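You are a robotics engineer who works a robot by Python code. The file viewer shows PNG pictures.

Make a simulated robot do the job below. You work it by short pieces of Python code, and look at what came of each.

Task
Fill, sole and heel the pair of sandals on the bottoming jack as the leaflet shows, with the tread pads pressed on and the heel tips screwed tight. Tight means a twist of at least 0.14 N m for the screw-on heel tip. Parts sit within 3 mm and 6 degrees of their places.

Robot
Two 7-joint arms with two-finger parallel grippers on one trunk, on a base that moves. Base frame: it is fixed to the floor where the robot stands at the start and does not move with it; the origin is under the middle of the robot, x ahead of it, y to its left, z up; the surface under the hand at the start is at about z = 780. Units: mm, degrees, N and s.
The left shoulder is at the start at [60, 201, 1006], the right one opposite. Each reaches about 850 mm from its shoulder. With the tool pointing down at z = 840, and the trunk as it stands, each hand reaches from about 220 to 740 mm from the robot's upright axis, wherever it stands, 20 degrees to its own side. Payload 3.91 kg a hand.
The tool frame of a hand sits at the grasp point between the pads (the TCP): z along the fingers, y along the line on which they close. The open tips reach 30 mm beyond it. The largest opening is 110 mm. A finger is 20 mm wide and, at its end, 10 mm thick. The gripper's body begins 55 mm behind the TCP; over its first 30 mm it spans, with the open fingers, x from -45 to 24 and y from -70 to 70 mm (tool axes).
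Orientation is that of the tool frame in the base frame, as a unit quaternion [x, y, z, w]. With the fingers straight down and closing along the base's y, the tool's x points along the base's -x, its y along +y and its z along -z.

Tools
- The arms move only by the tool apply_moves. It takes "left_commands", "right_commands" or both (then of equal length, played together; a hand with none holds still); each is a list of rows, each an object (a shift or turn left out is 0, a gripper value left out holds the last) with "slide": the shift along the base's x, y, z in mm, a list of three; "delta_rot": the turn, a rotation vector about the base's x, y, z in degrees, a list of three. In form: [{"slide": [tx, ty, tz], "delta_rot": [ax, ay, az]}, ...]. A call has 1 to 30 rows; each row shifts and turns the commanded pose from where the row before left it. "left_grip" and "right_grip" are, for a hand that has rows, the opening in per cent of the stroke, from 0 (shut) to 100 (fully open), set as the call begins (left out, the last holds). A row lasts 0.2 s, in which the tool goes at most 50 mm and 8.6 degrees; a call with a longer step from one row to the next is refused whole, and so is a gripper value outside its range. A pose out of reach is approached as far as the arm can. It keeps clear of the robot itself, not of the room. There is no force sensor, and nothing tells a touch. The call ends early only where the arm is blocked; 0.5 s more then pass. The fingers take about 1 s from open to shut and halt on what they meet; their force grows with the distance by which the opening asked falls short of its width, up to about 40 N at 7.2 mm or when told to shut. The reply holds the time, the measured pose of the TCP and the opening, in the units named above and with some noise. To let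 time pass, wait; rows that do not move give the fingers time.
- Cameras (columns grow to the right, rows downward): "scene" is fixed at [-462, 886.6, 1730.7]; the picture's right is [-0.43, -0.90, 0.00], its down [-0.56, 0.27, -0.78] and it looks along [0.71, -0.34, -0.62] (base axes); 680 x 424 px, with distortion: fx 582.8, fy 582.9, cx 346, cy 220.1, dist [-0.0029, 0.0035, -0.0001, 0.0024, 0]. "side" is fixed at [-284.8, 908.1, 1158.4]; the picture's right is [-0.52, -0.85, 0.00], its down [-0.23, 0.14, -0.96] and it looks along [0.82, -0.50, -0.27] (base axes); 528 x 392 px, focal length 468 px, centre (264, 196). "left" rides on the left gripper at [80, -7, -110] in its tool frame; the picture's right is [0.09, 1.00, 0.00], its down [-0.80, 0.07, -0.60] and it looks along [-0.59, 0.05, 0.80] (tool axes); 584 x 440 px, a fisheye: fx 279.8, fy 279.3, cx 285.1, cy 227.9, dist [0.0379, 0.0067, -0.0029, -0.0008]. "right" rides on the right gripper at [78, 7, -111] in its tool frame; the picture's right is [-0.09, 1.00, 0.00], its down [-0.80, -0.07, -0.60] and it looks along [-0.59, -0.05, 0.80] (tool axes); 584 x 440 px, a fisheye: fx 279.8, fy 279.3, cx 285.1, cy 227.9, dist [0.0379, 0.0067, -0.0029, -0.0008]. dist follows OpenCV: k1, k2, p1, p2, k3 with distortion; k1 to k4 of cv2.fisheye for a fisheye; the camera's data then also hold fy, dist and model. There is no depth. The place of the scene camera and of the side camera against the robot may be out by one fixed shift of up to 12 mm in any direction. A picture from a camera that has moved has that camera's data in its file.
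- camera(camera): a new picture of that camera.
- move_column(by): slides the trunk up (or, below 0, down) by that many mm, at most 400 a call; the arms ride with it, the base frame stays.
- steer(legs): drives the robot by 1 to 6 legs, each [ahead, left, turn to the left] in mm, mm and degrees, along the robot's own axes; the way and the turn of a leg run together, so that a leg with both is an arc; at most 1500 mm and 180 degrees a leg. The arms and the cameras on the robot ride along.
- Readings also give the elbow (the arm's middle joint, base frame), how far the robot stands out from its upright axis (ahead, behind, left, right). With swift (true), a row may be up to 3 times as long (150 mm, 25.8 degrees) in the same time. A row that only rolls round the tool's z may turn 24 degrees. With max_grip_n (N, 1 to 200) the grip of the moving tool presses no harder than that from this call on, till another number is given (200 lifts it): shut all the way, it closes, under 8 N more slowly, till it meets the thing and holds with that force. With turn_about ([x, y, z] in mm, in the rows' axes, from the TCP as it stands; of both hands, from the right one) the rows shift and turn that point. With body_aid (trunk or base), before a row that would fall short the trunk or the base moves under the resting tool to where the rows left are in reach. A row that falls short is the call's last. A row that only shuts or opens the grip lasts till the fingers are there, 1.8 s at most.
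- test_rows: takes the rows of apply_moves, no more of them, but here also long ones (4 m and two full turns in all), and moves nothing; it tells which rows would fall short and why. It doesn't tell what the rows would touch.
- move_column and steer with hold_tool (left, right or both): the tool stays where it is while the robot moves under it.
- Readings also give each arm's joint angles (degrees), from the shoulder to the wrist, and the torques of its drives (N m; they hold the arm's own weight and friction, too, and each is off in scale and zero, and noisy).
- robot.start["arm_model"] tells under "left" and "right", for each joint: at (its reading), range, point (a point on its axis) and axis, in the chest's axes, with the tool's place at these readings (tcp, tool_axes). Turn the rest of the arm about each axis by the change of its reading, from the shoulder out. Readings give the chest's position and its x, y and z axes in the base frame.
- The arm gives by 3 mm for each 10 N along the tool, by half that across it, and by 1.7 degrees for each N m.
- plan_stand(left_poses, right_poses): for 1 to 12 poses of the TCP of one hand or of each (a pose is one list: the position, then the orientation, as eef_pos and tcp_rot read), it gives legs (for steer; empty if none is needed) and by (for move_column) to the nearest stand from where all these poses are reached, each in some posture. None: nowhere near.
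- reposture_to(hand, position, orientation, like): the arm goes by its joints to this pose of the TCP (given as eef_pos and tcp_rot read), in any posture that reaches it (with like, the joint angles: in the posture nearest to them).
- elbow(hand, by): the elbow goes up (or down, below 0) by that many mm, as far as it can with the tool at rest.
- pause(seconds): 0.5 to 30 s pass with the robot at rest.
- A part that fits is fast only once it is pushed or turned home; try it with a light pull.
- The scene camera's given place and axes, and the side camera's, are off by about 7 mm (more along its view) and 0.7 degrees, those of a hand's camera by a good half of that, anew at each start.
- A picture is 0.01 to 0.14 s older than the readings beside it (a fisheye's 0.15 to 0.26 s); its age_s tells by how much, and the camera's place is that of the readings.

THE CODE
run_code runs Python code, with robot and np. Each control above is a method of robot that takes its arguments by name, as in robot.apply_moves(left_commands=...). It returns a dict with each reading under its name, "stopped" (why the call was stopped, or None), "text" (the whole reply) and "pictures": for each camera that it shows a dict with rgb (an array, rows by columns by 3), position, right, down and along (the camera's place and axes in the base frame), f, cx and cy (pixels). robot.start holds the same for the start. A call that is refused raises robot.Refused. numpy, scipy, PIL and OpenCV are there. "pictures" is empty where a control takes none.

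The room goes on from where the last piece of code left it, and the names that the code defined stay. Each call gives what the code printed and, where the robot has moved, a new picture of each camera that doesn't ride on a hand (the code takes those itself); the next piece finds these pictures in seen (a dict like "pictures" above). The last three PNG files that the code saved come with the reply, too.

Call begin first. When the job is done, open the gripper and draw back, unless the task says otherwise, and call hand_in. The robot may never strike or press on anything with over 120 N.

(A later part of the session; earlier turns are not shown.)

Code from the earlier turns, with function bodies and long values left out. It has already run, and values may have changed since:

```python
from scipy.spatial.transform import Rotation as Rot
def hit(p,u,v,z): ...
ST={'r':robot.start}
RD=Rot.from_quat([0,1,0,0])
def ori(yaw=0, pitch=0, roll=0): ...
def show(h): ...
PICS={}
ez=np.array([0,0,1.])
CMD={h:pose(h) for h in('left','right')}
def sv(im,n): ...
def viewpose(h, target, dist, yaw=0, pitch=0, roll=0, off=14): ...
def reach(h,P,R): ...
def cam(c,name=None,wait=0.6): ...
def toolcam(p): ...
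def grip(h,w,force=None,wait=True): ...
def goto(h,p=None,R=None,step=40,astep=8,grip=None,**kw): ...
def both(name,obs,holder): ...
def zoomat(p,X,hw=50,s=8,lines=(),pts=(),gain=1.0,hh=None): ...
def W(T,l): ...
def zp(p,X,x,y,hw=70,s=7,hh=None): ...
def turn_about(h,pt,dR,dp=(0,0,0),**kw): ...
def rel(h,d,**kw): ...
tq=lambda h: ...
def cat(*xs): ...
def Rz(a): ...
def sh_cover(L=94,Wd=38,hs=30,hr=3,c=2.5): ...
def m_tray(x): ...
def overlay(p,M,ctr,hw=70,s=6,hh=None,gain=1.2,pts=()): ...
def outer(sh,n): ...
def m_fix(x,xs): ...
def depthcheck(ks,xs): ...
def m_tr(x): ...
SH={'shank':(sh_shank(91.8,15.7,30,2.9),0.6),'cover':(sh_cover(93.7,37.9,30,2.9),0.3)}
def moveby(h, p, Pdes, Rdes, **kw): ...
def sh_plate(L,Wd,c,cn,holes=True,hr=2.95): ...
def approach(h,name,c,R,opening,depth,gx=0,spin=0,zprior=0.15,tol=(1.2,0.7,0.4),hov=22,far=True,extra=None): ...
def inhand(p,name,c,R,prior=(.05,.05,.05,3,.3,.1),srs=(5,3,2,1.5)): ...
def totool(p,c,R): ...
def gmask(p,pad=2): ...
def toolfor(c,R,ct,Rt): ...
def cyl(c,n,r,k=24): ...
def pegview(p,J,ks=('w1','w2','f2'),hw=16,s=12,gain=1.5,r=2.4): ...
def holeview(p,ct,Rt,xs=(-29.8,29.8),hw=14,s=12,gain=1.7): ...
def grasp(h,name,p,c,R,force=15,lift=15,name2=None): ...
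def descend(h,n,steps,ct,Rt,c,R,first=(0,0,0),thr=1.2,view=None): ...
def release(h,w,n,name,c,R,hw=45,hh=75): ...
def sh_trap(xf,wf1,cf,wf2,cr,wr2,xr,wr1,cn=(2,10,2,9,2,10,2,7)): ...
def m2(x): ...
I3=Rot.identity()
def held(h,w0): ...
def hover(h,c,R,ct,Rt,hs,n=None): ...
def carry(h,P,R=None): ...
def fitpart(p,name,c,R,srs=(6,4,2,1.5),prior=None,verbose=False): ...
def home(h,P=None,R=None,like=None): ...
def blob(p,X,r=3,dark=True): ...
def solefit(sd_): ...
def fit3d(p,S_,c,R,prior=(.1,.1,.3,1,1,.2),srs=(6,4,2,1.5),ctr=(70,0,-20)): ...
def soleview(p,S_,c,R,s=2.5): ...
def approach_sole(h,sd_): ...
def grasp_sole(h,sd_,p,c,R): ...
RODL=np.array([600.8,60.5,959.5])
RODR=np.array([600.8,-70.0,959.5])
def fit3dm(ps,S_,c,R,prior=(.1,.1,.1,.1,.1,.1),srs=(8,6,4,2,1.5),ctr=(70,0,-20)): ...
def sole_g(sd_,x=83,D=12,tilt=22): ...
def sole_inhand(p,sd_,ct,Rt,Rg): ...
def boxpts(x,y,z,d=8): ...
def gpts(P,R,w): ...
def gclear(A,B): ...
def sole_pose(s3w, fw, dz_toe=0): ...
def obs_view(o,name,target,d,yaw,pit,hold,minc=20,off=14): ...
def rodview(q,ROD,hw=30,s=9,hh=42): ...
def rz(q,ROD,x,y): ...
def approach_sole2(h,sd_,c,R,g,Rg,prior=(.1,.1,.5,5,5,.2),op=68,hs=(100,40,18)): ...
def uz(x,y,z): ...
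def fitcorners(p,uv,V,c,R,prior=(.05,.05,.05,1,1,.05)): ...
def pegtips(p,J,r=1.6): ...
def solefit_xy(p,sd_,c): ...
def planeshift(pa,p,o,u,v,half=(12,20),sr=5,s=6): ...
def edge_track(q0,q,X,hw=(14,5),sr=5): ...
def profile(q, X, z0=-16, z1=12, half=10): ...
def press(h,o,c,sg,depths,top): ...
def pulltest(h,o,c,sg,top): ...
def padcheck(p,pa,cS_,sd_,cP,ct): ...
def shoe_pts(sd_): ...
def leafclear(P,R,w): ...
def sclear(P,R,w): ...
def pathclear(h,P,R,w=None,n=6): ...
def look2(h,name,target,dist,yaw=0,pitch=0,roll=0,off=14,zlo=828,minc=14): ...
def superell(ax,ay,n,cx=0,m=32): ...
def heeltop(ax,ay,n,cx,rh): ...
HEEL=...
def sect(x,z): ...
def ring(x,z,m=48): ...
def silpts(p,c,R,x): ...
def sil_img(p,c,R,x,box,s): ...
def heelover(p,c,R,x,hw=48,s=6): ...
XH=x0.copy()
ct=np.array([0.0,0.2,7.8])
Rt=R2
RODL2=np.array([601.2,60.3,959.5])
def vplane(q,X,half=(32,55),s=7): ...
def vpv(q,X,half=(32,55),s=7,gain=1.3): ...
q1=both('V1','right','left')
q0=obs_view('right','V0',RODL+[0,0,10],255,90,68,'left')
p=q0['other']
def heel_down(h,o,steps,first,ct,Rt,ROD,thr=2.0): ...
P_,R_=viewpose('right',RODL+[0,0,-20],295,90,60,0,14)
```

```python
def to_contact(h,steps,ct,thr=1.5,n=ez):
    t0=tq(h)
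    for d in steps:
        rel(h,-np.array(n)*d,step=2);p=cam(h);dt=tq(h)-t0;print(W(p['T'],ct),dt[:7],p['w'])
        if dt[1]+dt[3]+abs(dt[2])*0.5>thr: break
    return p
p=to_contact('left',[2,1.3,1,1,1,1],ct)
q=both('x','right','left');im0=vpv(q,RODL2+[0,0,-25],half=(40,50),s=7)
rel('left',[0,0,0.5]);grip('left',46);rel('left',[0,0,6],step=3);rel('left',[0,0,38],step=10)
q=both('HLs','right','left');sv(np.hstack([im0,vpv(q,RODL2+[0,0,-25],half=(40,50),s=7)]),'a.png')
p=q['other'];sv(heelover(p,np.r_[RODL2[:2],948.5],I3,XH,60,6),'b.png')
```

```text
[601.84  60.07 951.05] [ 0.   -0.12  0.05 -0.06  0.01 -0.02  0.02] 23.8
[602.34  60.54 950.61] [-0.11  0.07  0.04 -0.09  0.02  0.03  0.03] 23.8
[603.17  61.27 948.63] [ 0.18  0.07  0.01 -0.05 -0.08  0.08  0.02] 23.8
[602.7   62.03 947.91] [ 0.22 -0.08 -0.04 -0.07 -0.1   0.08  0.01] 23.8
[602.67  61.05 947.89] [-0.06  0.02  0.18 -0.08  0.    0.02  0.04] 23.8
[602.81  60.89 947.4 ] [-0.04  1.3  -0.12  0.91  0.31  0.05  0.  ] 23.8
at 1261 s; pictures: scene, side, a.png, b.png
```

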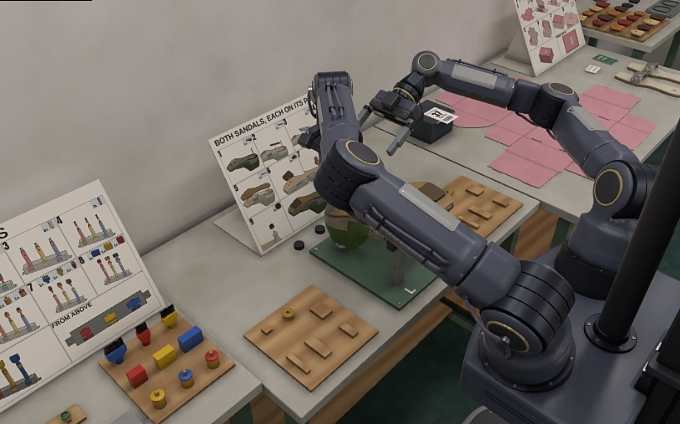

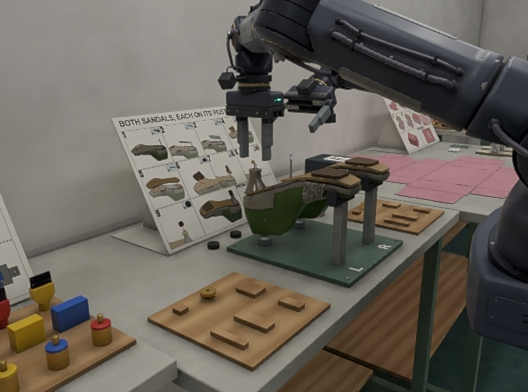

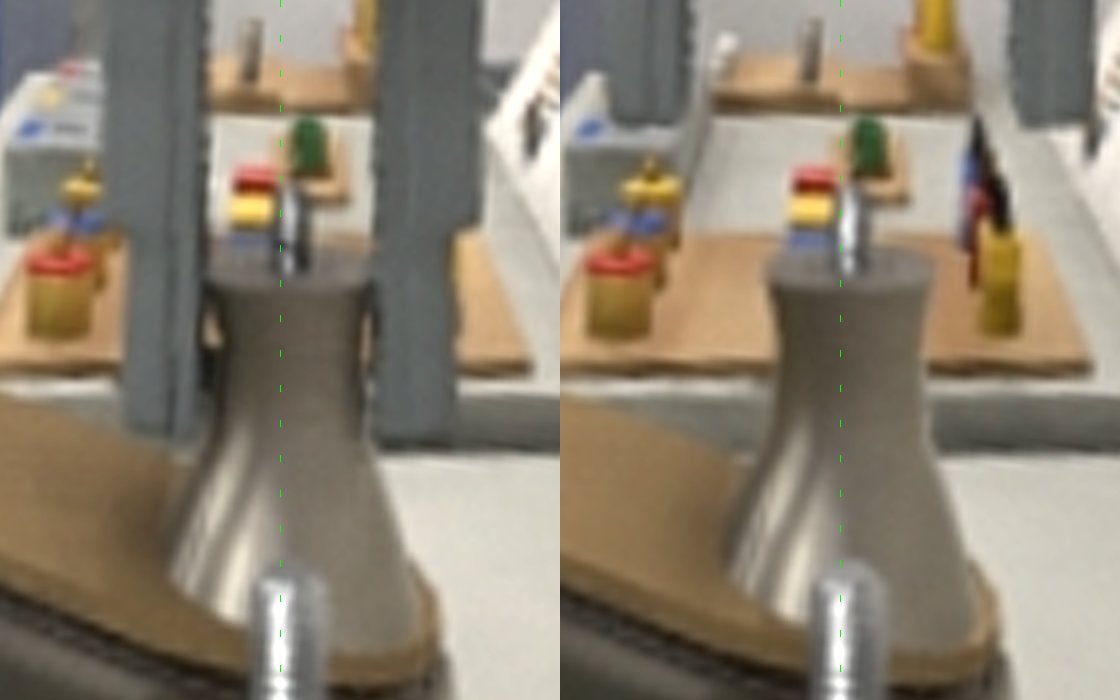

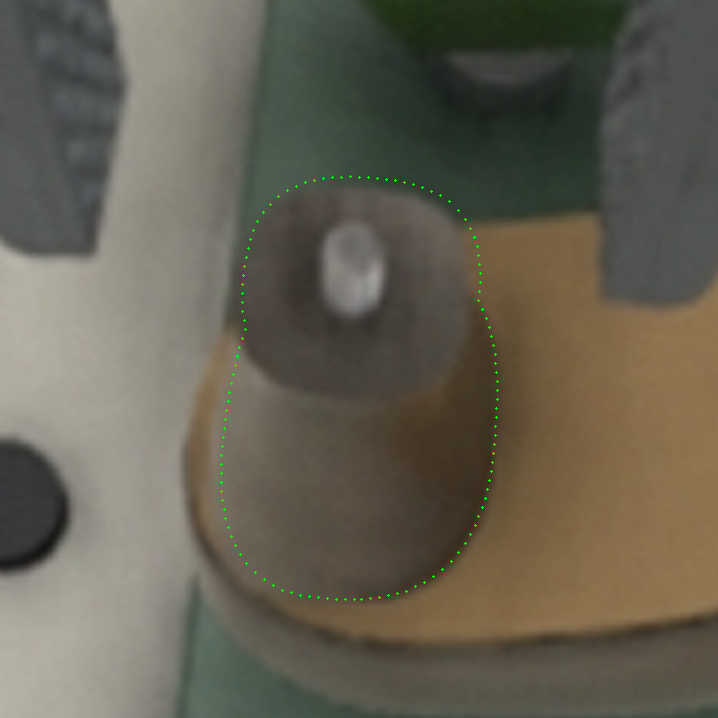

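```python
rel('left',[0,30,40],grip=100);goto('left',[560,230,1050],ori(-80,40))
goto('right',[570,-240,1020],ori(90,20));goto('right',[570,-225,950],ori(90,0),grip=50/1.1);show('right')
c,R=HEEL['R'];Pd,Rd=c+R.apply([0,0,8]),R*ori(90,0);up=R.apply(ez)
cl=sclear(Pd,Rd,50),pathclear('right',Pd+up*68,Rd);print(cl,reach('right',Pd,Rd));assert min(cl[0][0],cl[1][0])>12
p,c,R=approach('right','heel',c,R,50,22,spin=90,zprior=0.5,hov=28,tol=(0.7,0.9,0.8))
sv(heelover(p,c,R,XH,70,5),'a.png');show('right')
```

```text
right p [ 569.28 -225.18  949.1 ] err [-0.72 -0.18 -0.9 ] [-0.22 -0.29  0.16] w 93.9 q [31.2, 59.1, 60.7, 76.4, -68.8, 84.0, -55.7]
((np.float64(42.15340566378081), np.float64(71.65547731832369), np.float64(791.3164339452096)), array([ 39.67, 105.59, 851.11])) (True, 'every row is in reach')
0 part [ 594.99 -199.47  822.83] [  0.03 -15.3   -0.19] err [-0.35 -0.75 26.74] bias -0.09 
1 part [ 595.8  -200.25  823.14] [  0.   -15.3   -0.01] err [ 0.37 -0.43 24.78] bias -0.06 
2 part [ 595.51 -198.68  822.08] [  0.01 -15.3   -0.07] err [-0.2   0.59  0.33] bias -0.14 
right p [ 592.59 -198.38  829.5 ] err [-1.1   1.88 -1.36] [-0.26  0.12  0.09] w 54.2 q [32.8, 68.3, 52.0, 85.5, -89.9, 59.8, -41.0]
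at 1276 s; pictures: scene, side, a.png
```

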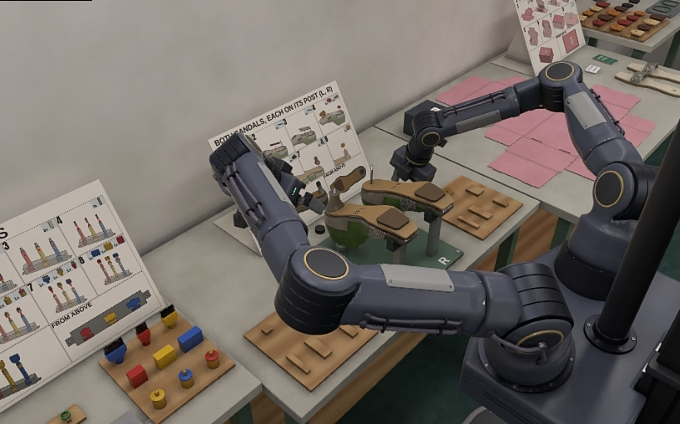

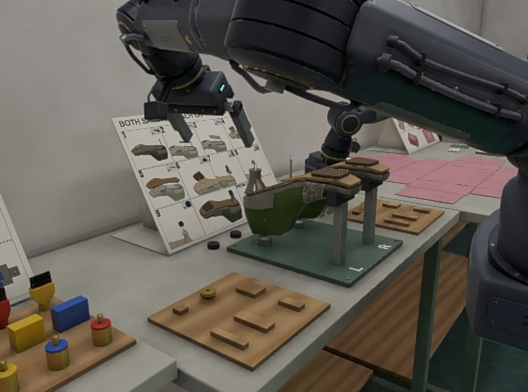

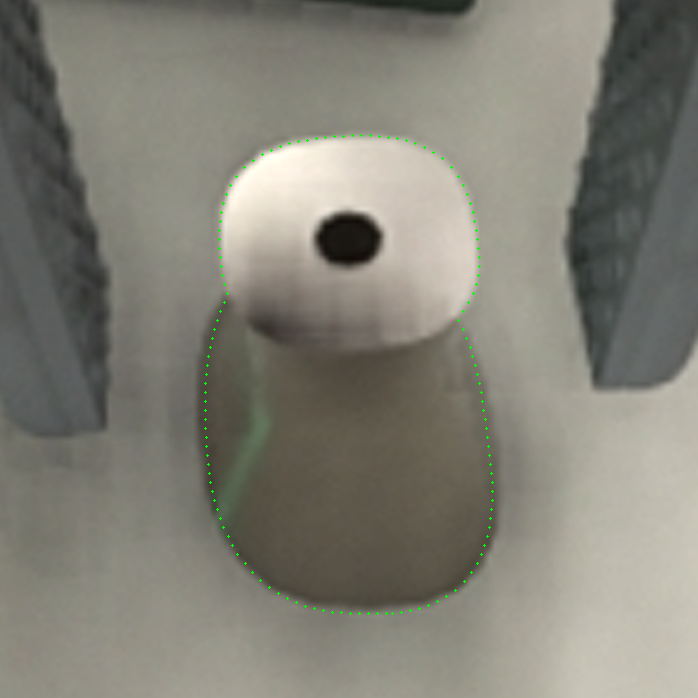

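```python
ct0,Rt0=totool(p,c,R)
w=grip('right',0,force=15);p1=cam('right');rel('right',[0,0,12],step=4);rel('right',[-5,-5,15],step=8);p2=cam('right');ST['w0']=p2['w'];print(w,p2['w'],ct0,(Rt0*ori(90,0)).as_rotvec(degrees=True))
ct,Rt=inhand(p2,'heel',ct0,Rt0,prior=(.05,.05,1,1,1,.1),srs=(4,2,1.5));print(ct,(Rt*ori(90,0)).as_rotvec(degrees=True),ST['bias'])
sv(heelover(toolcam(p2),ct,Rt,XH,70,5),'b.png');assert np.linalg.norm(ct-ct0)<1.5 and 22<p2['w']<26
RODR2=np.array([601.2,-70.1,959.5]);Pd,Rd=toolfor(RODR2+[0,0,43.3+10],I3,ct,Rt);print(Pd,reach('right',Pd,Rd))
goto('right',[590,-205,920],Rd,step=12,astep=3);held('right',ST['w0']);goto('right',[598,-180,Pd[2]+5],Rd,step=14);held('right',ST['w0']);goto('right',Pd,Rd,step=12);held('right',ST['w0']);show('right')
q1=obs_view('left','V1',RODR+[0,0,10],290,-40,58,'right');q0=obs_view('left','V0',RODR+[0,0,10],255,-90,66,'right')
sv(np.hstack([vpv(q,RODR2+[0,0,8],half=(30,48),s=10) for q in(q0,q1) if q]),'a.png')
p=cam('right',wait=0);print(W(p['T'],ct),(p['T'][1]*Rt).as_rotvec(degrees=True))
```

```text
24.2 24.2 [ 0.59 -0.21  8.33] [0.06 0.01 0.15]
[0.25 0.31 8.3 ] [ 0.04 -0.04 -1.35] -0.13218295933356441
[ 601.52  -69.85 1021.1 ] (True, 'every row is in reach')
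right p [ 601.65  -68.17 1020.3 ] err [ 0.13  1.68 -0.8 ] [-0.11 -0.01  0.27] w 24.2 q [5.3, 64.9, 59.2, 56.3, -67.0, 94.6, -47.5]
[ 601.54  -70.29 1012.55] [-0.01  0.12  0.25]
at 1296 s; pictures: scene, side, b.png, a.png
```

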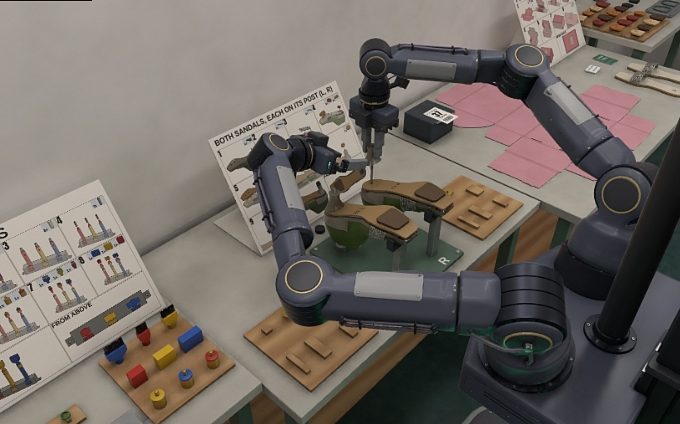

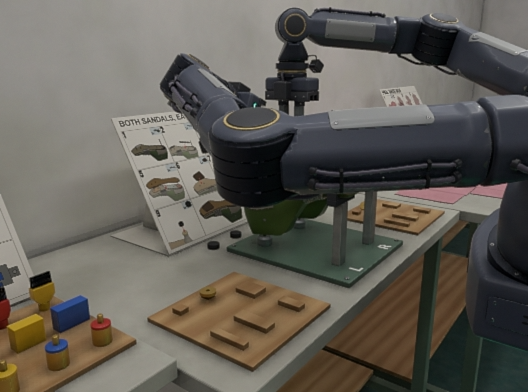

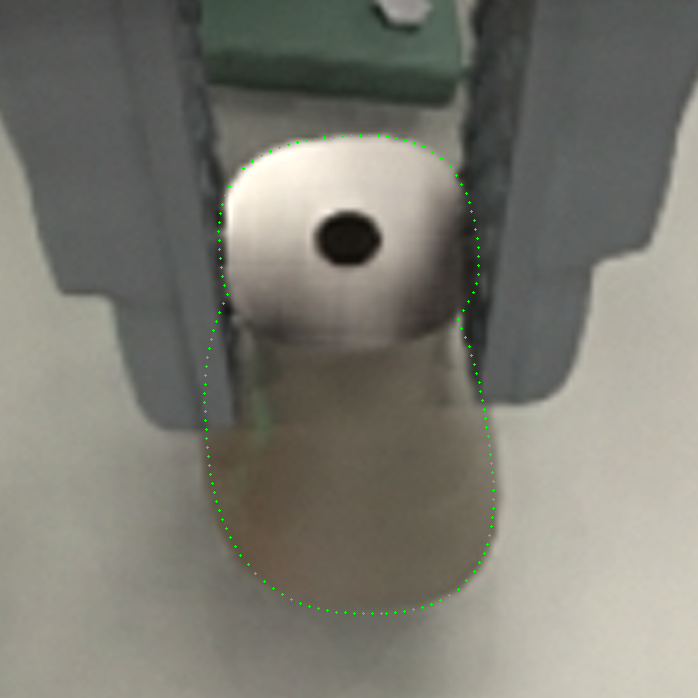

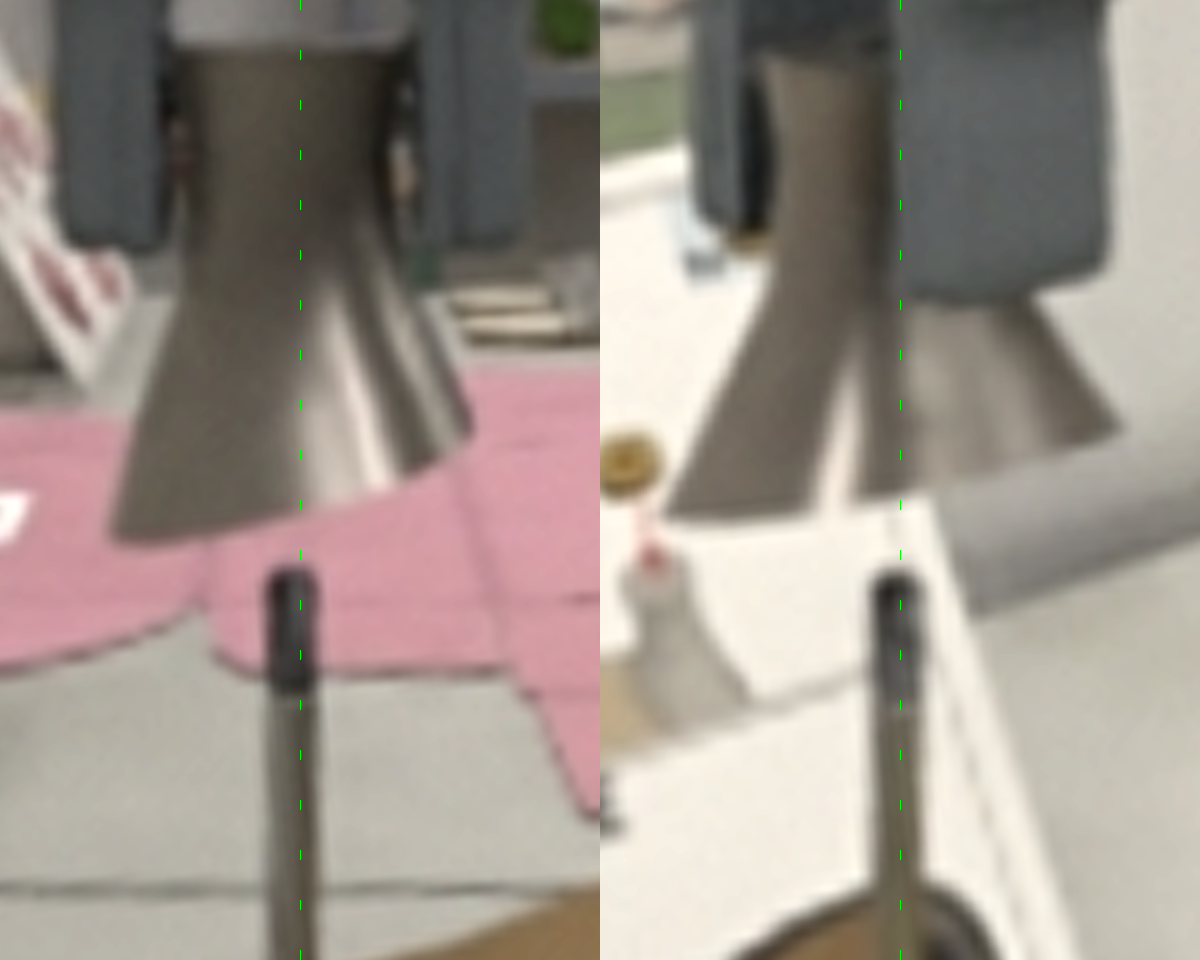

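```python
turn_about('right',RODR2,Rot.from_euler('z',0.7,degrees=True),dp=(0.1,-0.4,-3),step=3)
q=heel_down('right','left',[3,3,3,4,6],[0,0,0],ct,Rt,RODR2)
```

```text
[ 601.64  -69.34 1006.88] inhand [-0.2  -0.02  0.35] tq [-0.48 -0.06  0.21 -0.2   0.    0.09  0.04] 24.2
[ 603.09  -68.93 1003.54] inhand [-0.1  -0.02  0.19] tq [-0.35  0.14  0.37 -0.31  0.04  0.06  0.03] 24.2
[601.66 -68.23 999.33] inhand [-0.23 -0.02  0.4 ] tq [-0.9  -0.05  0.59  0.04  0.1  -0.01  0.04] 24.2
[601.43 -68.25 996.94] inhand [-0.21 -0.02  0.36] tq [-0.76 -0.04  0.36  0.32  0.15  0.01  0.07] 24.2
[601.21 -69.74 990.57] inhand [-0.27 -0.01  0.46] tq [-0.55 -0.22  0.31 -0.13  0.04  0.03  0.04] 24.2
at 1304 s; pictures: scene, side, a.png
```

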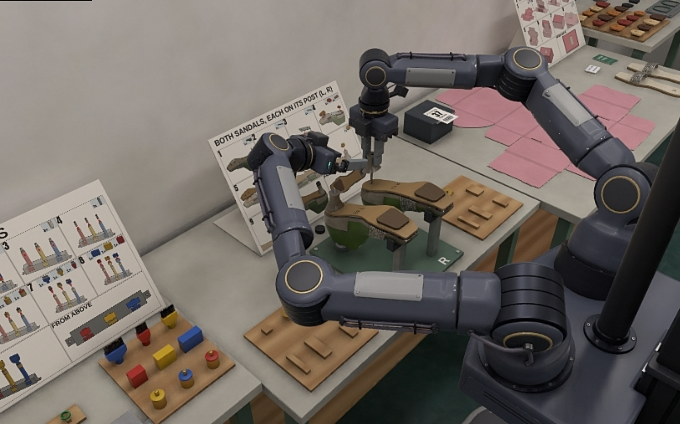

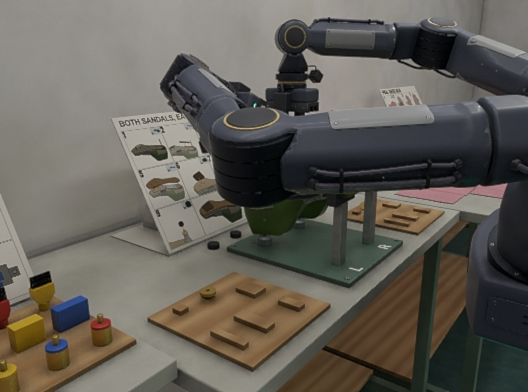

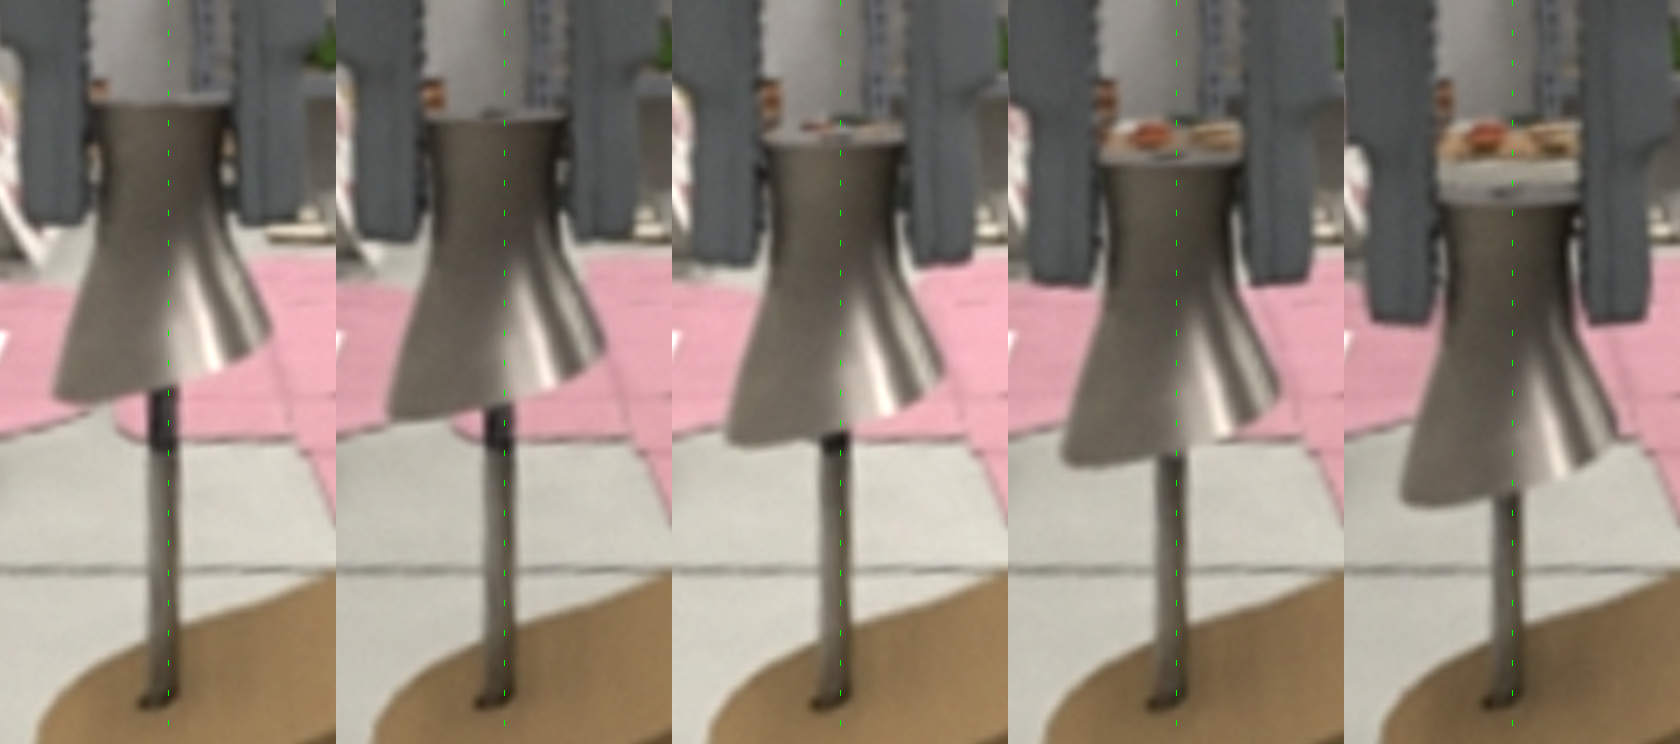

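```python
q=obs_view('left','V0',RODR+[0,0,-20],295,-90,59,'right')
p=to_contact('right',[9,9,9,9,3,1.5,1.2,1,1,1,1],ct)
q=both('x','left','right');im0=vpv(q,RODR2+[0,0,-25],half=(40,50),s=7);zc=W(p['T'],ct)[2];print(zc)
if zc<950:
    rel('right',[0,0,0.5]);grip('right',46);rel('right',[0,0,6],step=3);rel('right',[0,0,38],step=10)
    q=both('HRs','left','right');p=q['other'];sv(heelover(p,np.r_[RODR2[:2],947.5],I3,XH,60,6),'b.png')
sv(np.hstack([im0,vpv(q,RODR2+[0,0,-25],half=(40,50),s=7)]),'a.png')
```

```text
[602.24 -69.05 981.87] [-0.03 -0.55  0.42 -0.13  0.09 -0.04  0.01] 24.2
[602.97 -69.15 972.03] [-0.11 -0.37  0.17  0.23  0.07 -0.08  0.  ] 24.2
[601.93 -68.96 963.98] [-0.07 -0.2   0.44  1.02  0.46  0.35 -0.02] 24.2
[601.24 -69.22 953.34] [ 0.08 -0.34  0.27  0.14  0.02 -0.03 -0.02] 24.2
[600.41 -69.12 951.04] [-0.13  0.12  0.29  0.78  0.24  0.13  0.03] 24.2
[601.   -68.88 950.41] [-0.01  0.05  0.28  0.13 -0.04 -0.05  0.01] 24.2
[601.38 -69.92 949.13] [-0.13 -0.12  0.44  0.27  0.04 -0.05  0.01] 24.2
[601.37 -69.77 948.41] [ 0.15 -0.3   0.3   0.08  0.03 -0.01  0.01] 24.2
[601.67 -68.3  948.27] [ 0.14  1.38 -0.26  0.85  0.18 -0.01  0.02] 24.2
948.2664373065105
at 1322 s; pictures: scene, side, b.png, a.png
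```

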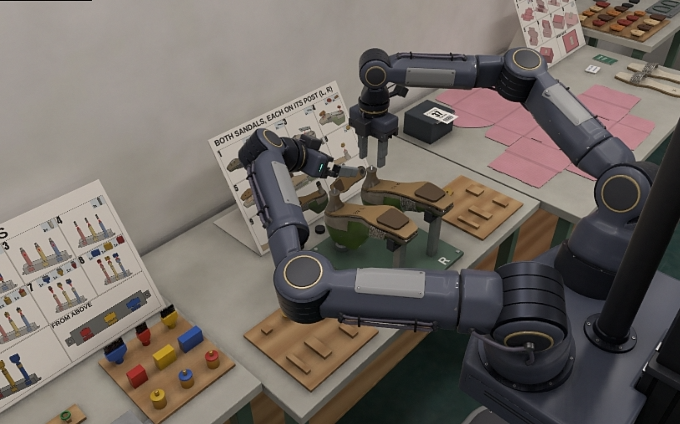

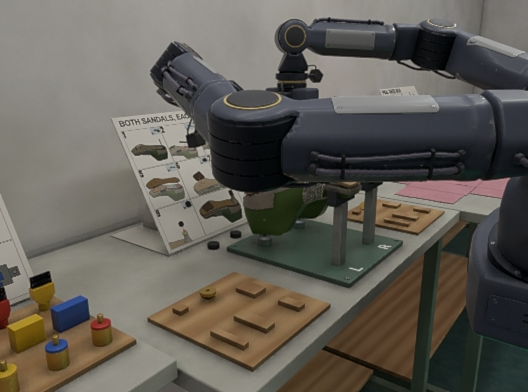

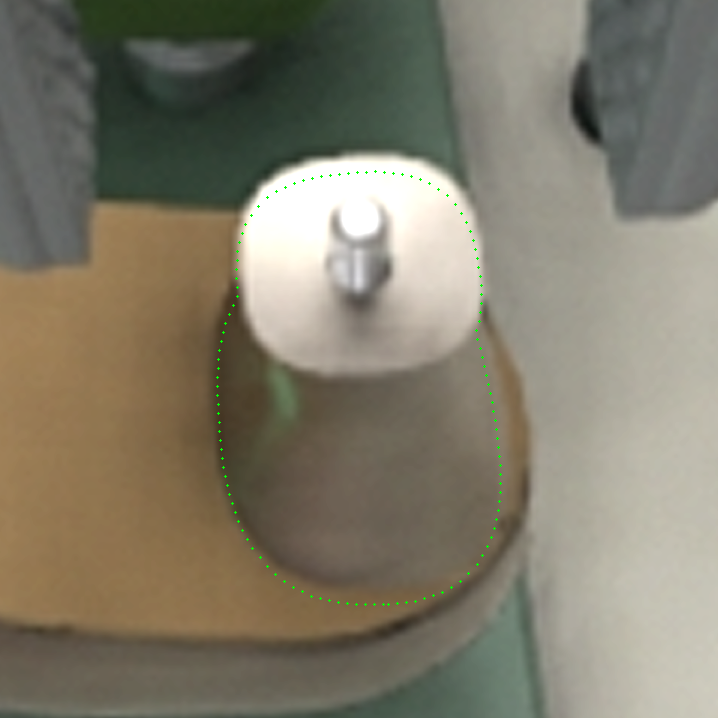

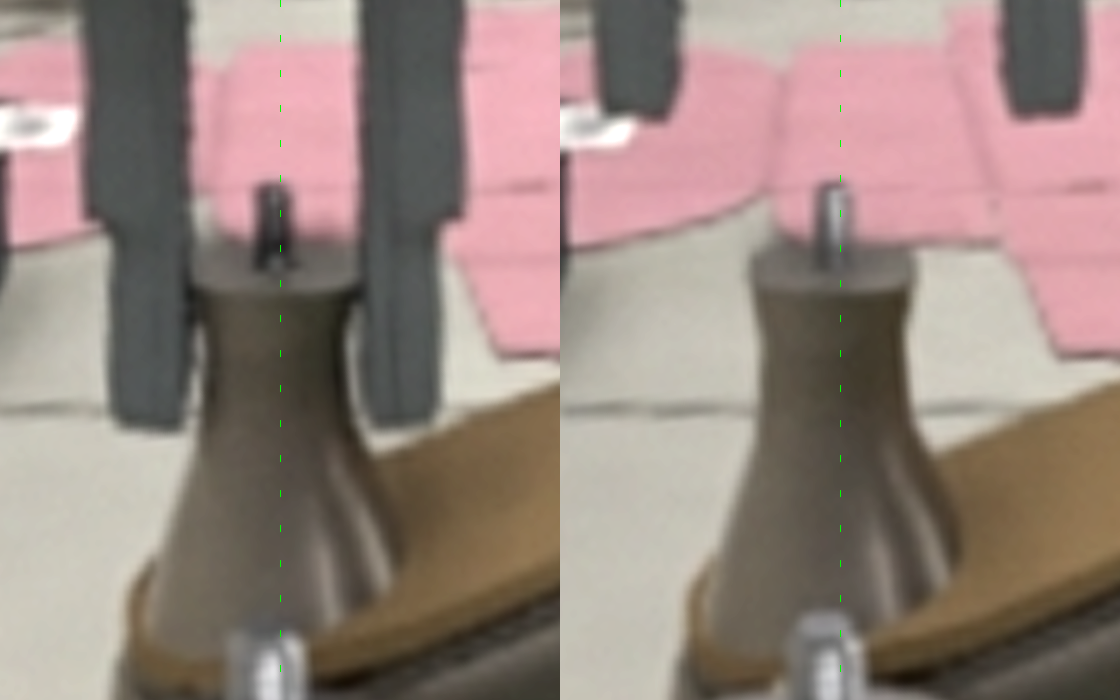

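```python
rel('right',[0,-30,40],grip=100);goto('right',[540,-290,1020],ori(70,10))
goto('left',[540,260,1020],ori(-40,20));goto('left',[515,298,940],ori(0,0));show('left')
print(SH['yel'][1],np.linalg.norm(SH['yel'][0][0],axis=1)[[0,-1]])
YR=np.array([519.5,-292.6,799.9])
for i,(d,yw,pt) in enumerate([(190,90,-10),(190,0,5),(200,0,35),(200,-40,20)]): look2('right','YR%d'%i,YR,d,yw,pt)
show('right')
ks=[k for k in PICS if k.startswith('YR')];sv(np.hstack([zoomat(PICS[k],YR,30,7,gain=1.2,pts=[YR])[:418,:418] for k in ks]),'b.png')
p,c,R=approach('left','yel',[515.4,298,801.6],I3,44,7.5,spin=0,zprior=0.5,tol=(0.7,0.8,0.6))
sv(overlay(p,[(c,R,*SH['yel'])],c,60,5),'a.png');show('left')
```

```text
left p [513.86 296.02 937.5 ] err [-1.14 -1.98 -2.5 ] [-0.04 -0.23 -0.15] w 109.8 q [41.5, 46.9, 53.0, 89.0, -60.0, 72.4, 27.5]
0.0 [13.48  3.1 ]
right p [ 514.25 -295.46  889.  ] err [-0.31  2.14  0.92] [0.05 0.15 0.04] w 109.8 q [42.9, 50.0, 51.5, 104.1, -90.9, 63.0, 92.2]
0 part [514.9  298.47 803.1 ] [-0.  0.  0.] err [ 0.91 -2.82 22.98] bias -0.09 
1 part [514.32 298.72 802.17] [-0.  0.  0.] err [0.5  0.46 8.8 ] bias -0.14 
2 part [514.68 298.81 801.97] [-0.  0.  0.] err [-0.6   0.64  0.34] bias -0.09 
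left p [514.2  299.33 824.7 ] err [-0.12  0.61  0.03] [-0.13 -0.09 -0.17] w 43.9 q [42.2, 58.9, 45.8, 89.3, -70.8, 62.5, 31.7]
at 1346 s; pictures: scene, side, b.png, a.png
```

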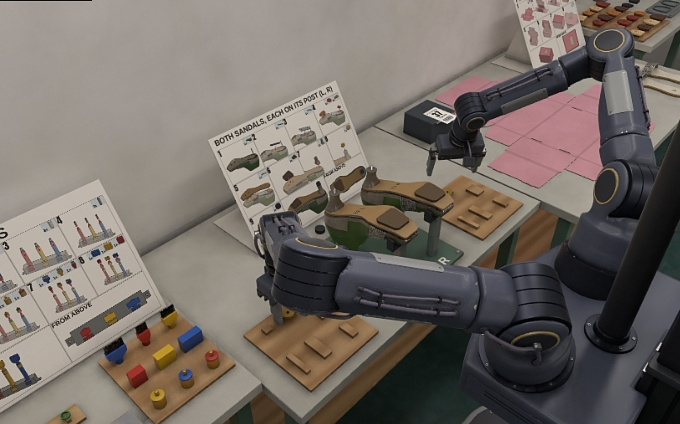

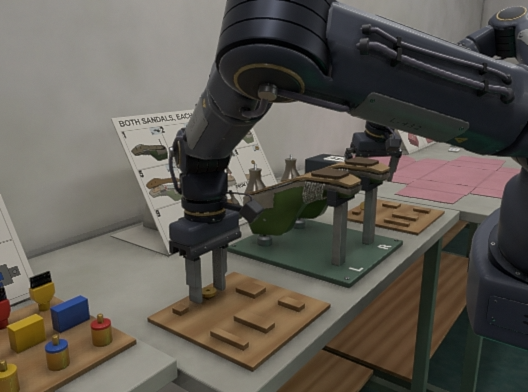

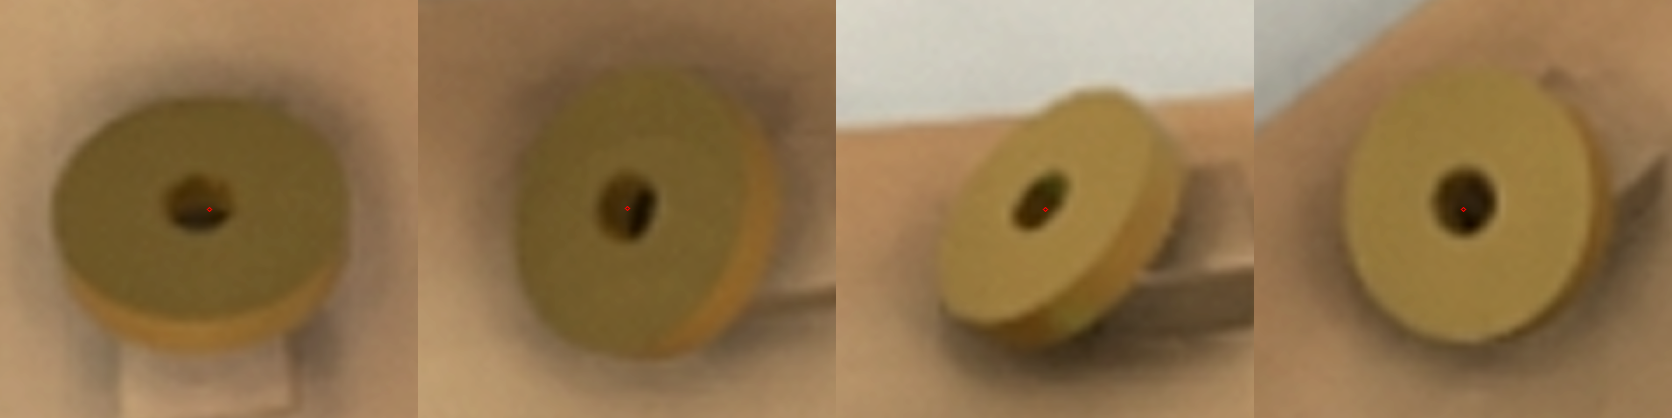

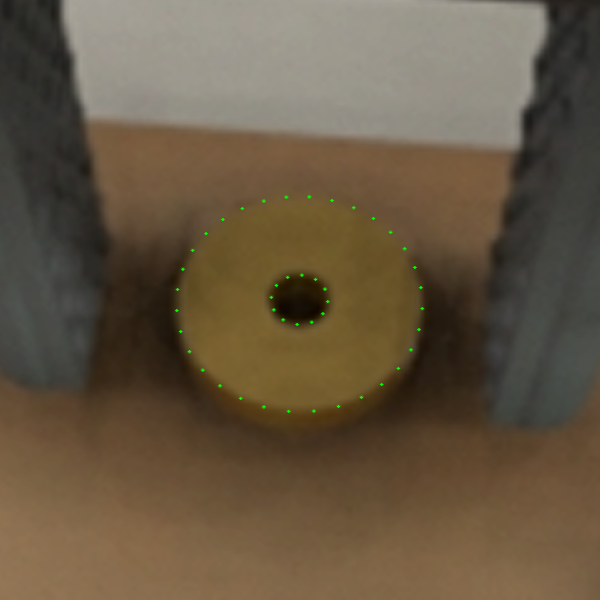

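```python
p2,ct,Rt=grasp('left','yel',p,c,R,force=12);ST['w0']=p2['w'];Rt=RD.inv();assert 24<p2['w']<28
RODL2=np.array([602.3,60.6,959.5]);Pd,Rd=toolfor(RODL2+[0,0,4.4+14],I3,ct,Rt);print(Pd,reach('left',Pd,Rd))
goto('left',[540,250,920],Rd,step=14);held('left',ST['w0']);goto('left',[585,170,Pd[2]+12],Rd,step=16);held('left',ST['w0']);goto('left',Pd+[22,0,0],Rd,step=14);held('left',ST['w0'])
pa=cam('left');c2,R2=inhand(pa,'yel',ct,Rt,prior=(.05,.05,.5,5,5,.1));print(c2,ST['bias']);show('left')
sv(zoomat(pa,RODL2,55,7,[cyl(RODL2,[0,0,1],2.5),cyl(RODL2-[0,0,12],[0,0,1],3)],gain=1.3),'a.png')
```

```text
width 26.2 26.2 before [-0.56 -0.59 22.84] in hand [-0.08  0.24 23.08] [ 0. -0. -0.] bias -0.10
[ 602.22   60.36 1000.98] (True, 'every row is in reach')
[ 1.08  0.14 23.06] 0.576699782256859
left p [ 624.47   60.36 1000.2 ] err [ 0.26 -0.01 -0.78] [ 0.2  -0.16  0.08] w 26.2 q [-0.2, 66.7, 49.1, 48.5, -61.5, 90.9, 36.9]
at 1357 s; pictures: scene, side, a.png
```

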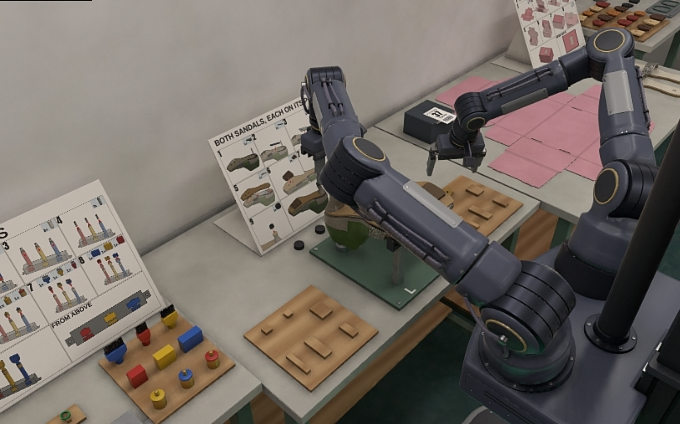

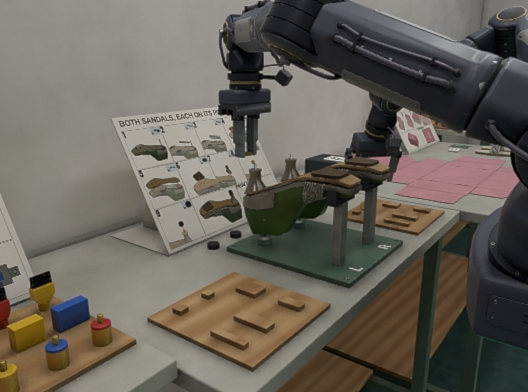

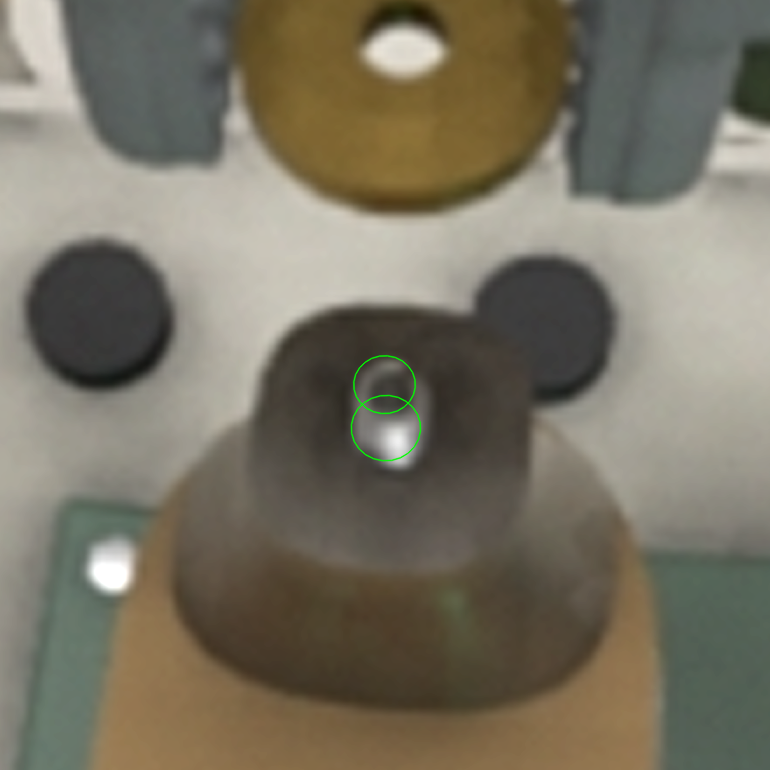

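```python
RODL2=np.array([602.1,60.2,959.5])
p=hover('left',RODL2+[0,0,4.4],I3,ct,Rt,[9,4.5])
goto('right',[540,-270,1020],ori(30,20));goto('right',[560,-220,1050],ori(80,45))
q=obs_view('right','V0',RODL+[0,0,2],255,90,66,'left');p=q['other']
def ownview(p,ct,ROD,hw=40,s=9):
    c=W(p['T'],ct);return zoomat(p,c,hw,s,[cyl(ROD,[0,0,1],2.3),cyl(c,[0,0,1],3.1),cyl(c,[0,0,1],13.4)],gain=1.4)[:2*hw*s-2,:2*hw*s-2]
sv(ownview(p,ct,RODL2),'b.png');sv(vpv(q,RODL2,half=(28,25),s=14),'a.png');print(W(p['T'],ct));show('right')
```

```text
hover [-0.26  0.79  3.19] [0.3  0.01 0.17]
[601.76  61.93 966.78]
right p [ 608.7  -55.8 1031.8] err [ 0.9   1.7  -0.09] [-0.15 -0.    0.15] w 109.8 q [34.0, 85.6, 93.8, 65.2, -47.7, 72.1, -63.4]
at 1366 s; pictures: scene, side, b.png, a.png
```

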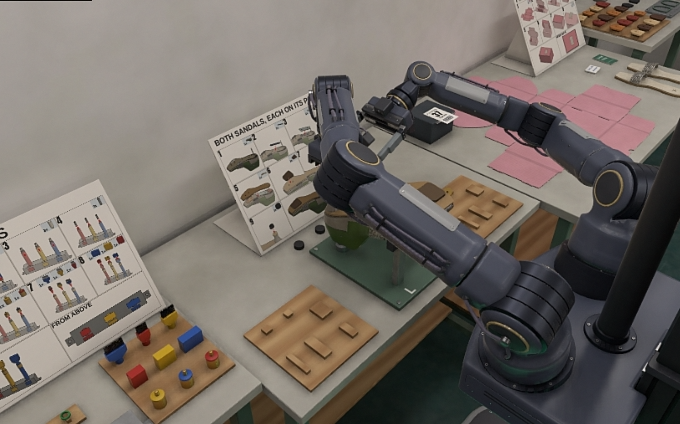

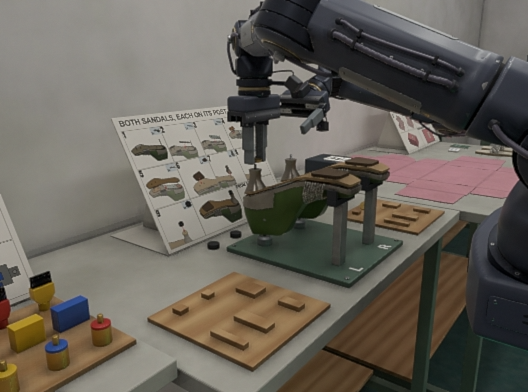

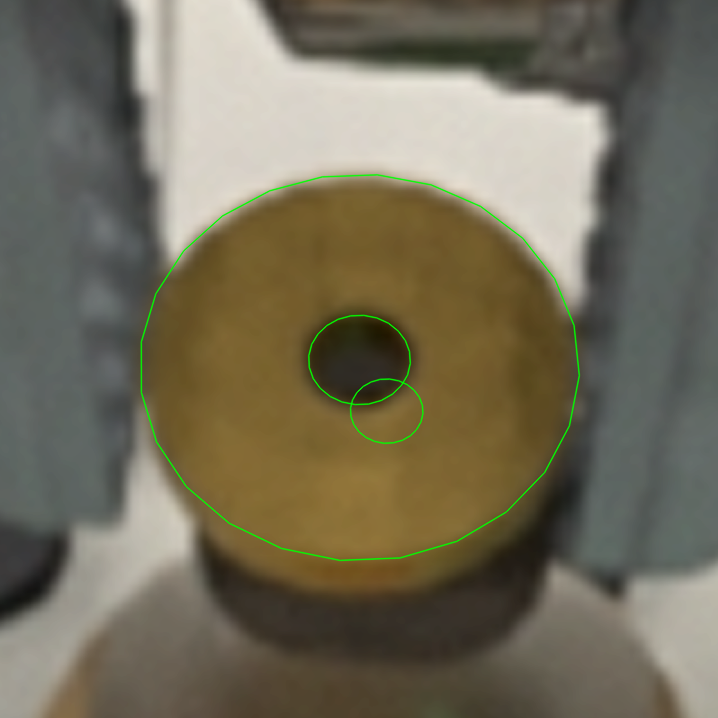

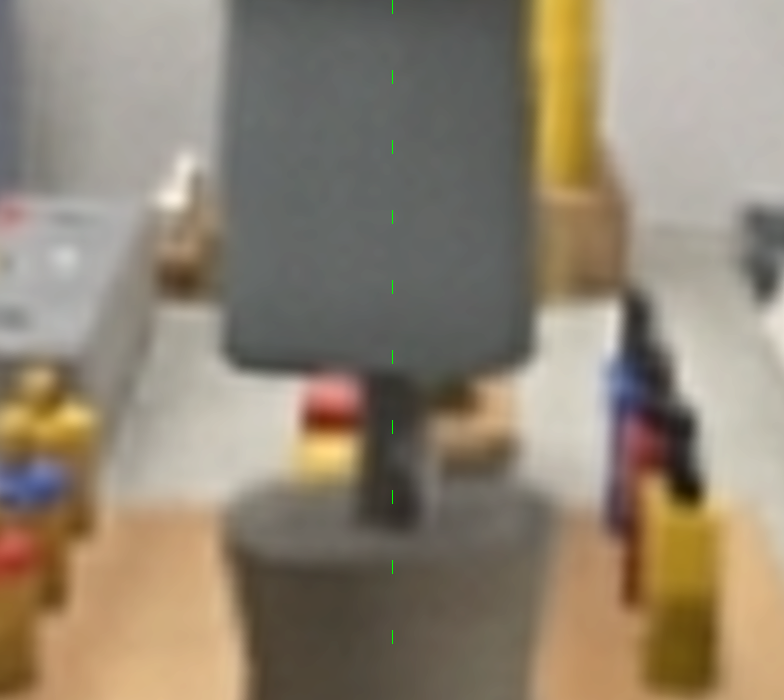

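```python
c=W(p['T'],ct);A=hit(*zp(p,c,197,545,40,9),947.4);B=hit(*zp(p,c,553,550,40,9),947.4);N_=hit(*zp(p,c,375,664,40,9),947.4);print(A,B,(A+B)/2,N_+[12.4,0,0],c)
A=hit(*zp(pa,np.array([602.3,60.6,959.5]),250,440,55,7),947.4);B=hit(*zp(pa,np.array([602.3,60.6,959.5]),532,440,55,7),947.4);print((A+B)/2,hit(*zp(pa,np.array([602.3,60.6,959.5]),390,388,55,7),959.5))
```

```text
[597.    72.29 947.4 ] [598.68  48.58 947.4 ] [597.84  60.44 947.4 ] [601.96  59.76 947.4 ] [601.76  61.93 966.78]
[601.13  60.01 947.4 ] [602.    60.08 959.5 ]
at 1366 s; pictures: none, as the robot has not moved
```

```python
def washer_down(h,o,steps,first,ct,ROD,thr=1.6):
    t0=tq(h);ims=[];ims2=[]
    for i,d in enumerate(steps):
        rel(h,np.array([0,0,-d])+(np.array(first) if i==0 else 0),step=2);q=both('x',o,h);p=q['other'];dt=tq(h)-t0
        print(W(p['T'],ct),'tq',dt[:7],p['w']);ims.append(ownview(p,ct,ROD,36,6));ims2.append(vpv(q,ROD,half=(21.5,20),s=10))
        if dt[1]+dt[3]>thr: break
    sv(np.vstack([np.hstack(ims),np.hstack(ims2)]),'a.png');return q
q=washer_down('left','right',[1.5,2,2,2],[0.9,-1.6,0],ct,RODL2)
```

```text
[601.92  59.09 966.16] tq [-0.05 -0.54  0.    0.29  0.02 -0.01  0.01] 26.2
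[603.96  58.87 964.84] tq [-0.08 -0.61 -0.17 -0.09 -0.01  0.02 -0.02] 26.2
[602.77  59.28 962.75] tq [ 0.08 -0.18  0.01  0.06 -0.02  0.    0.  ] 26.2
[602.64  59.03 960.68] tq [-0.24 -0.15  0.09  0.35  0.14  0.    0.01] 26.2
at 1372 s; pictures: scene, side, a.png
```

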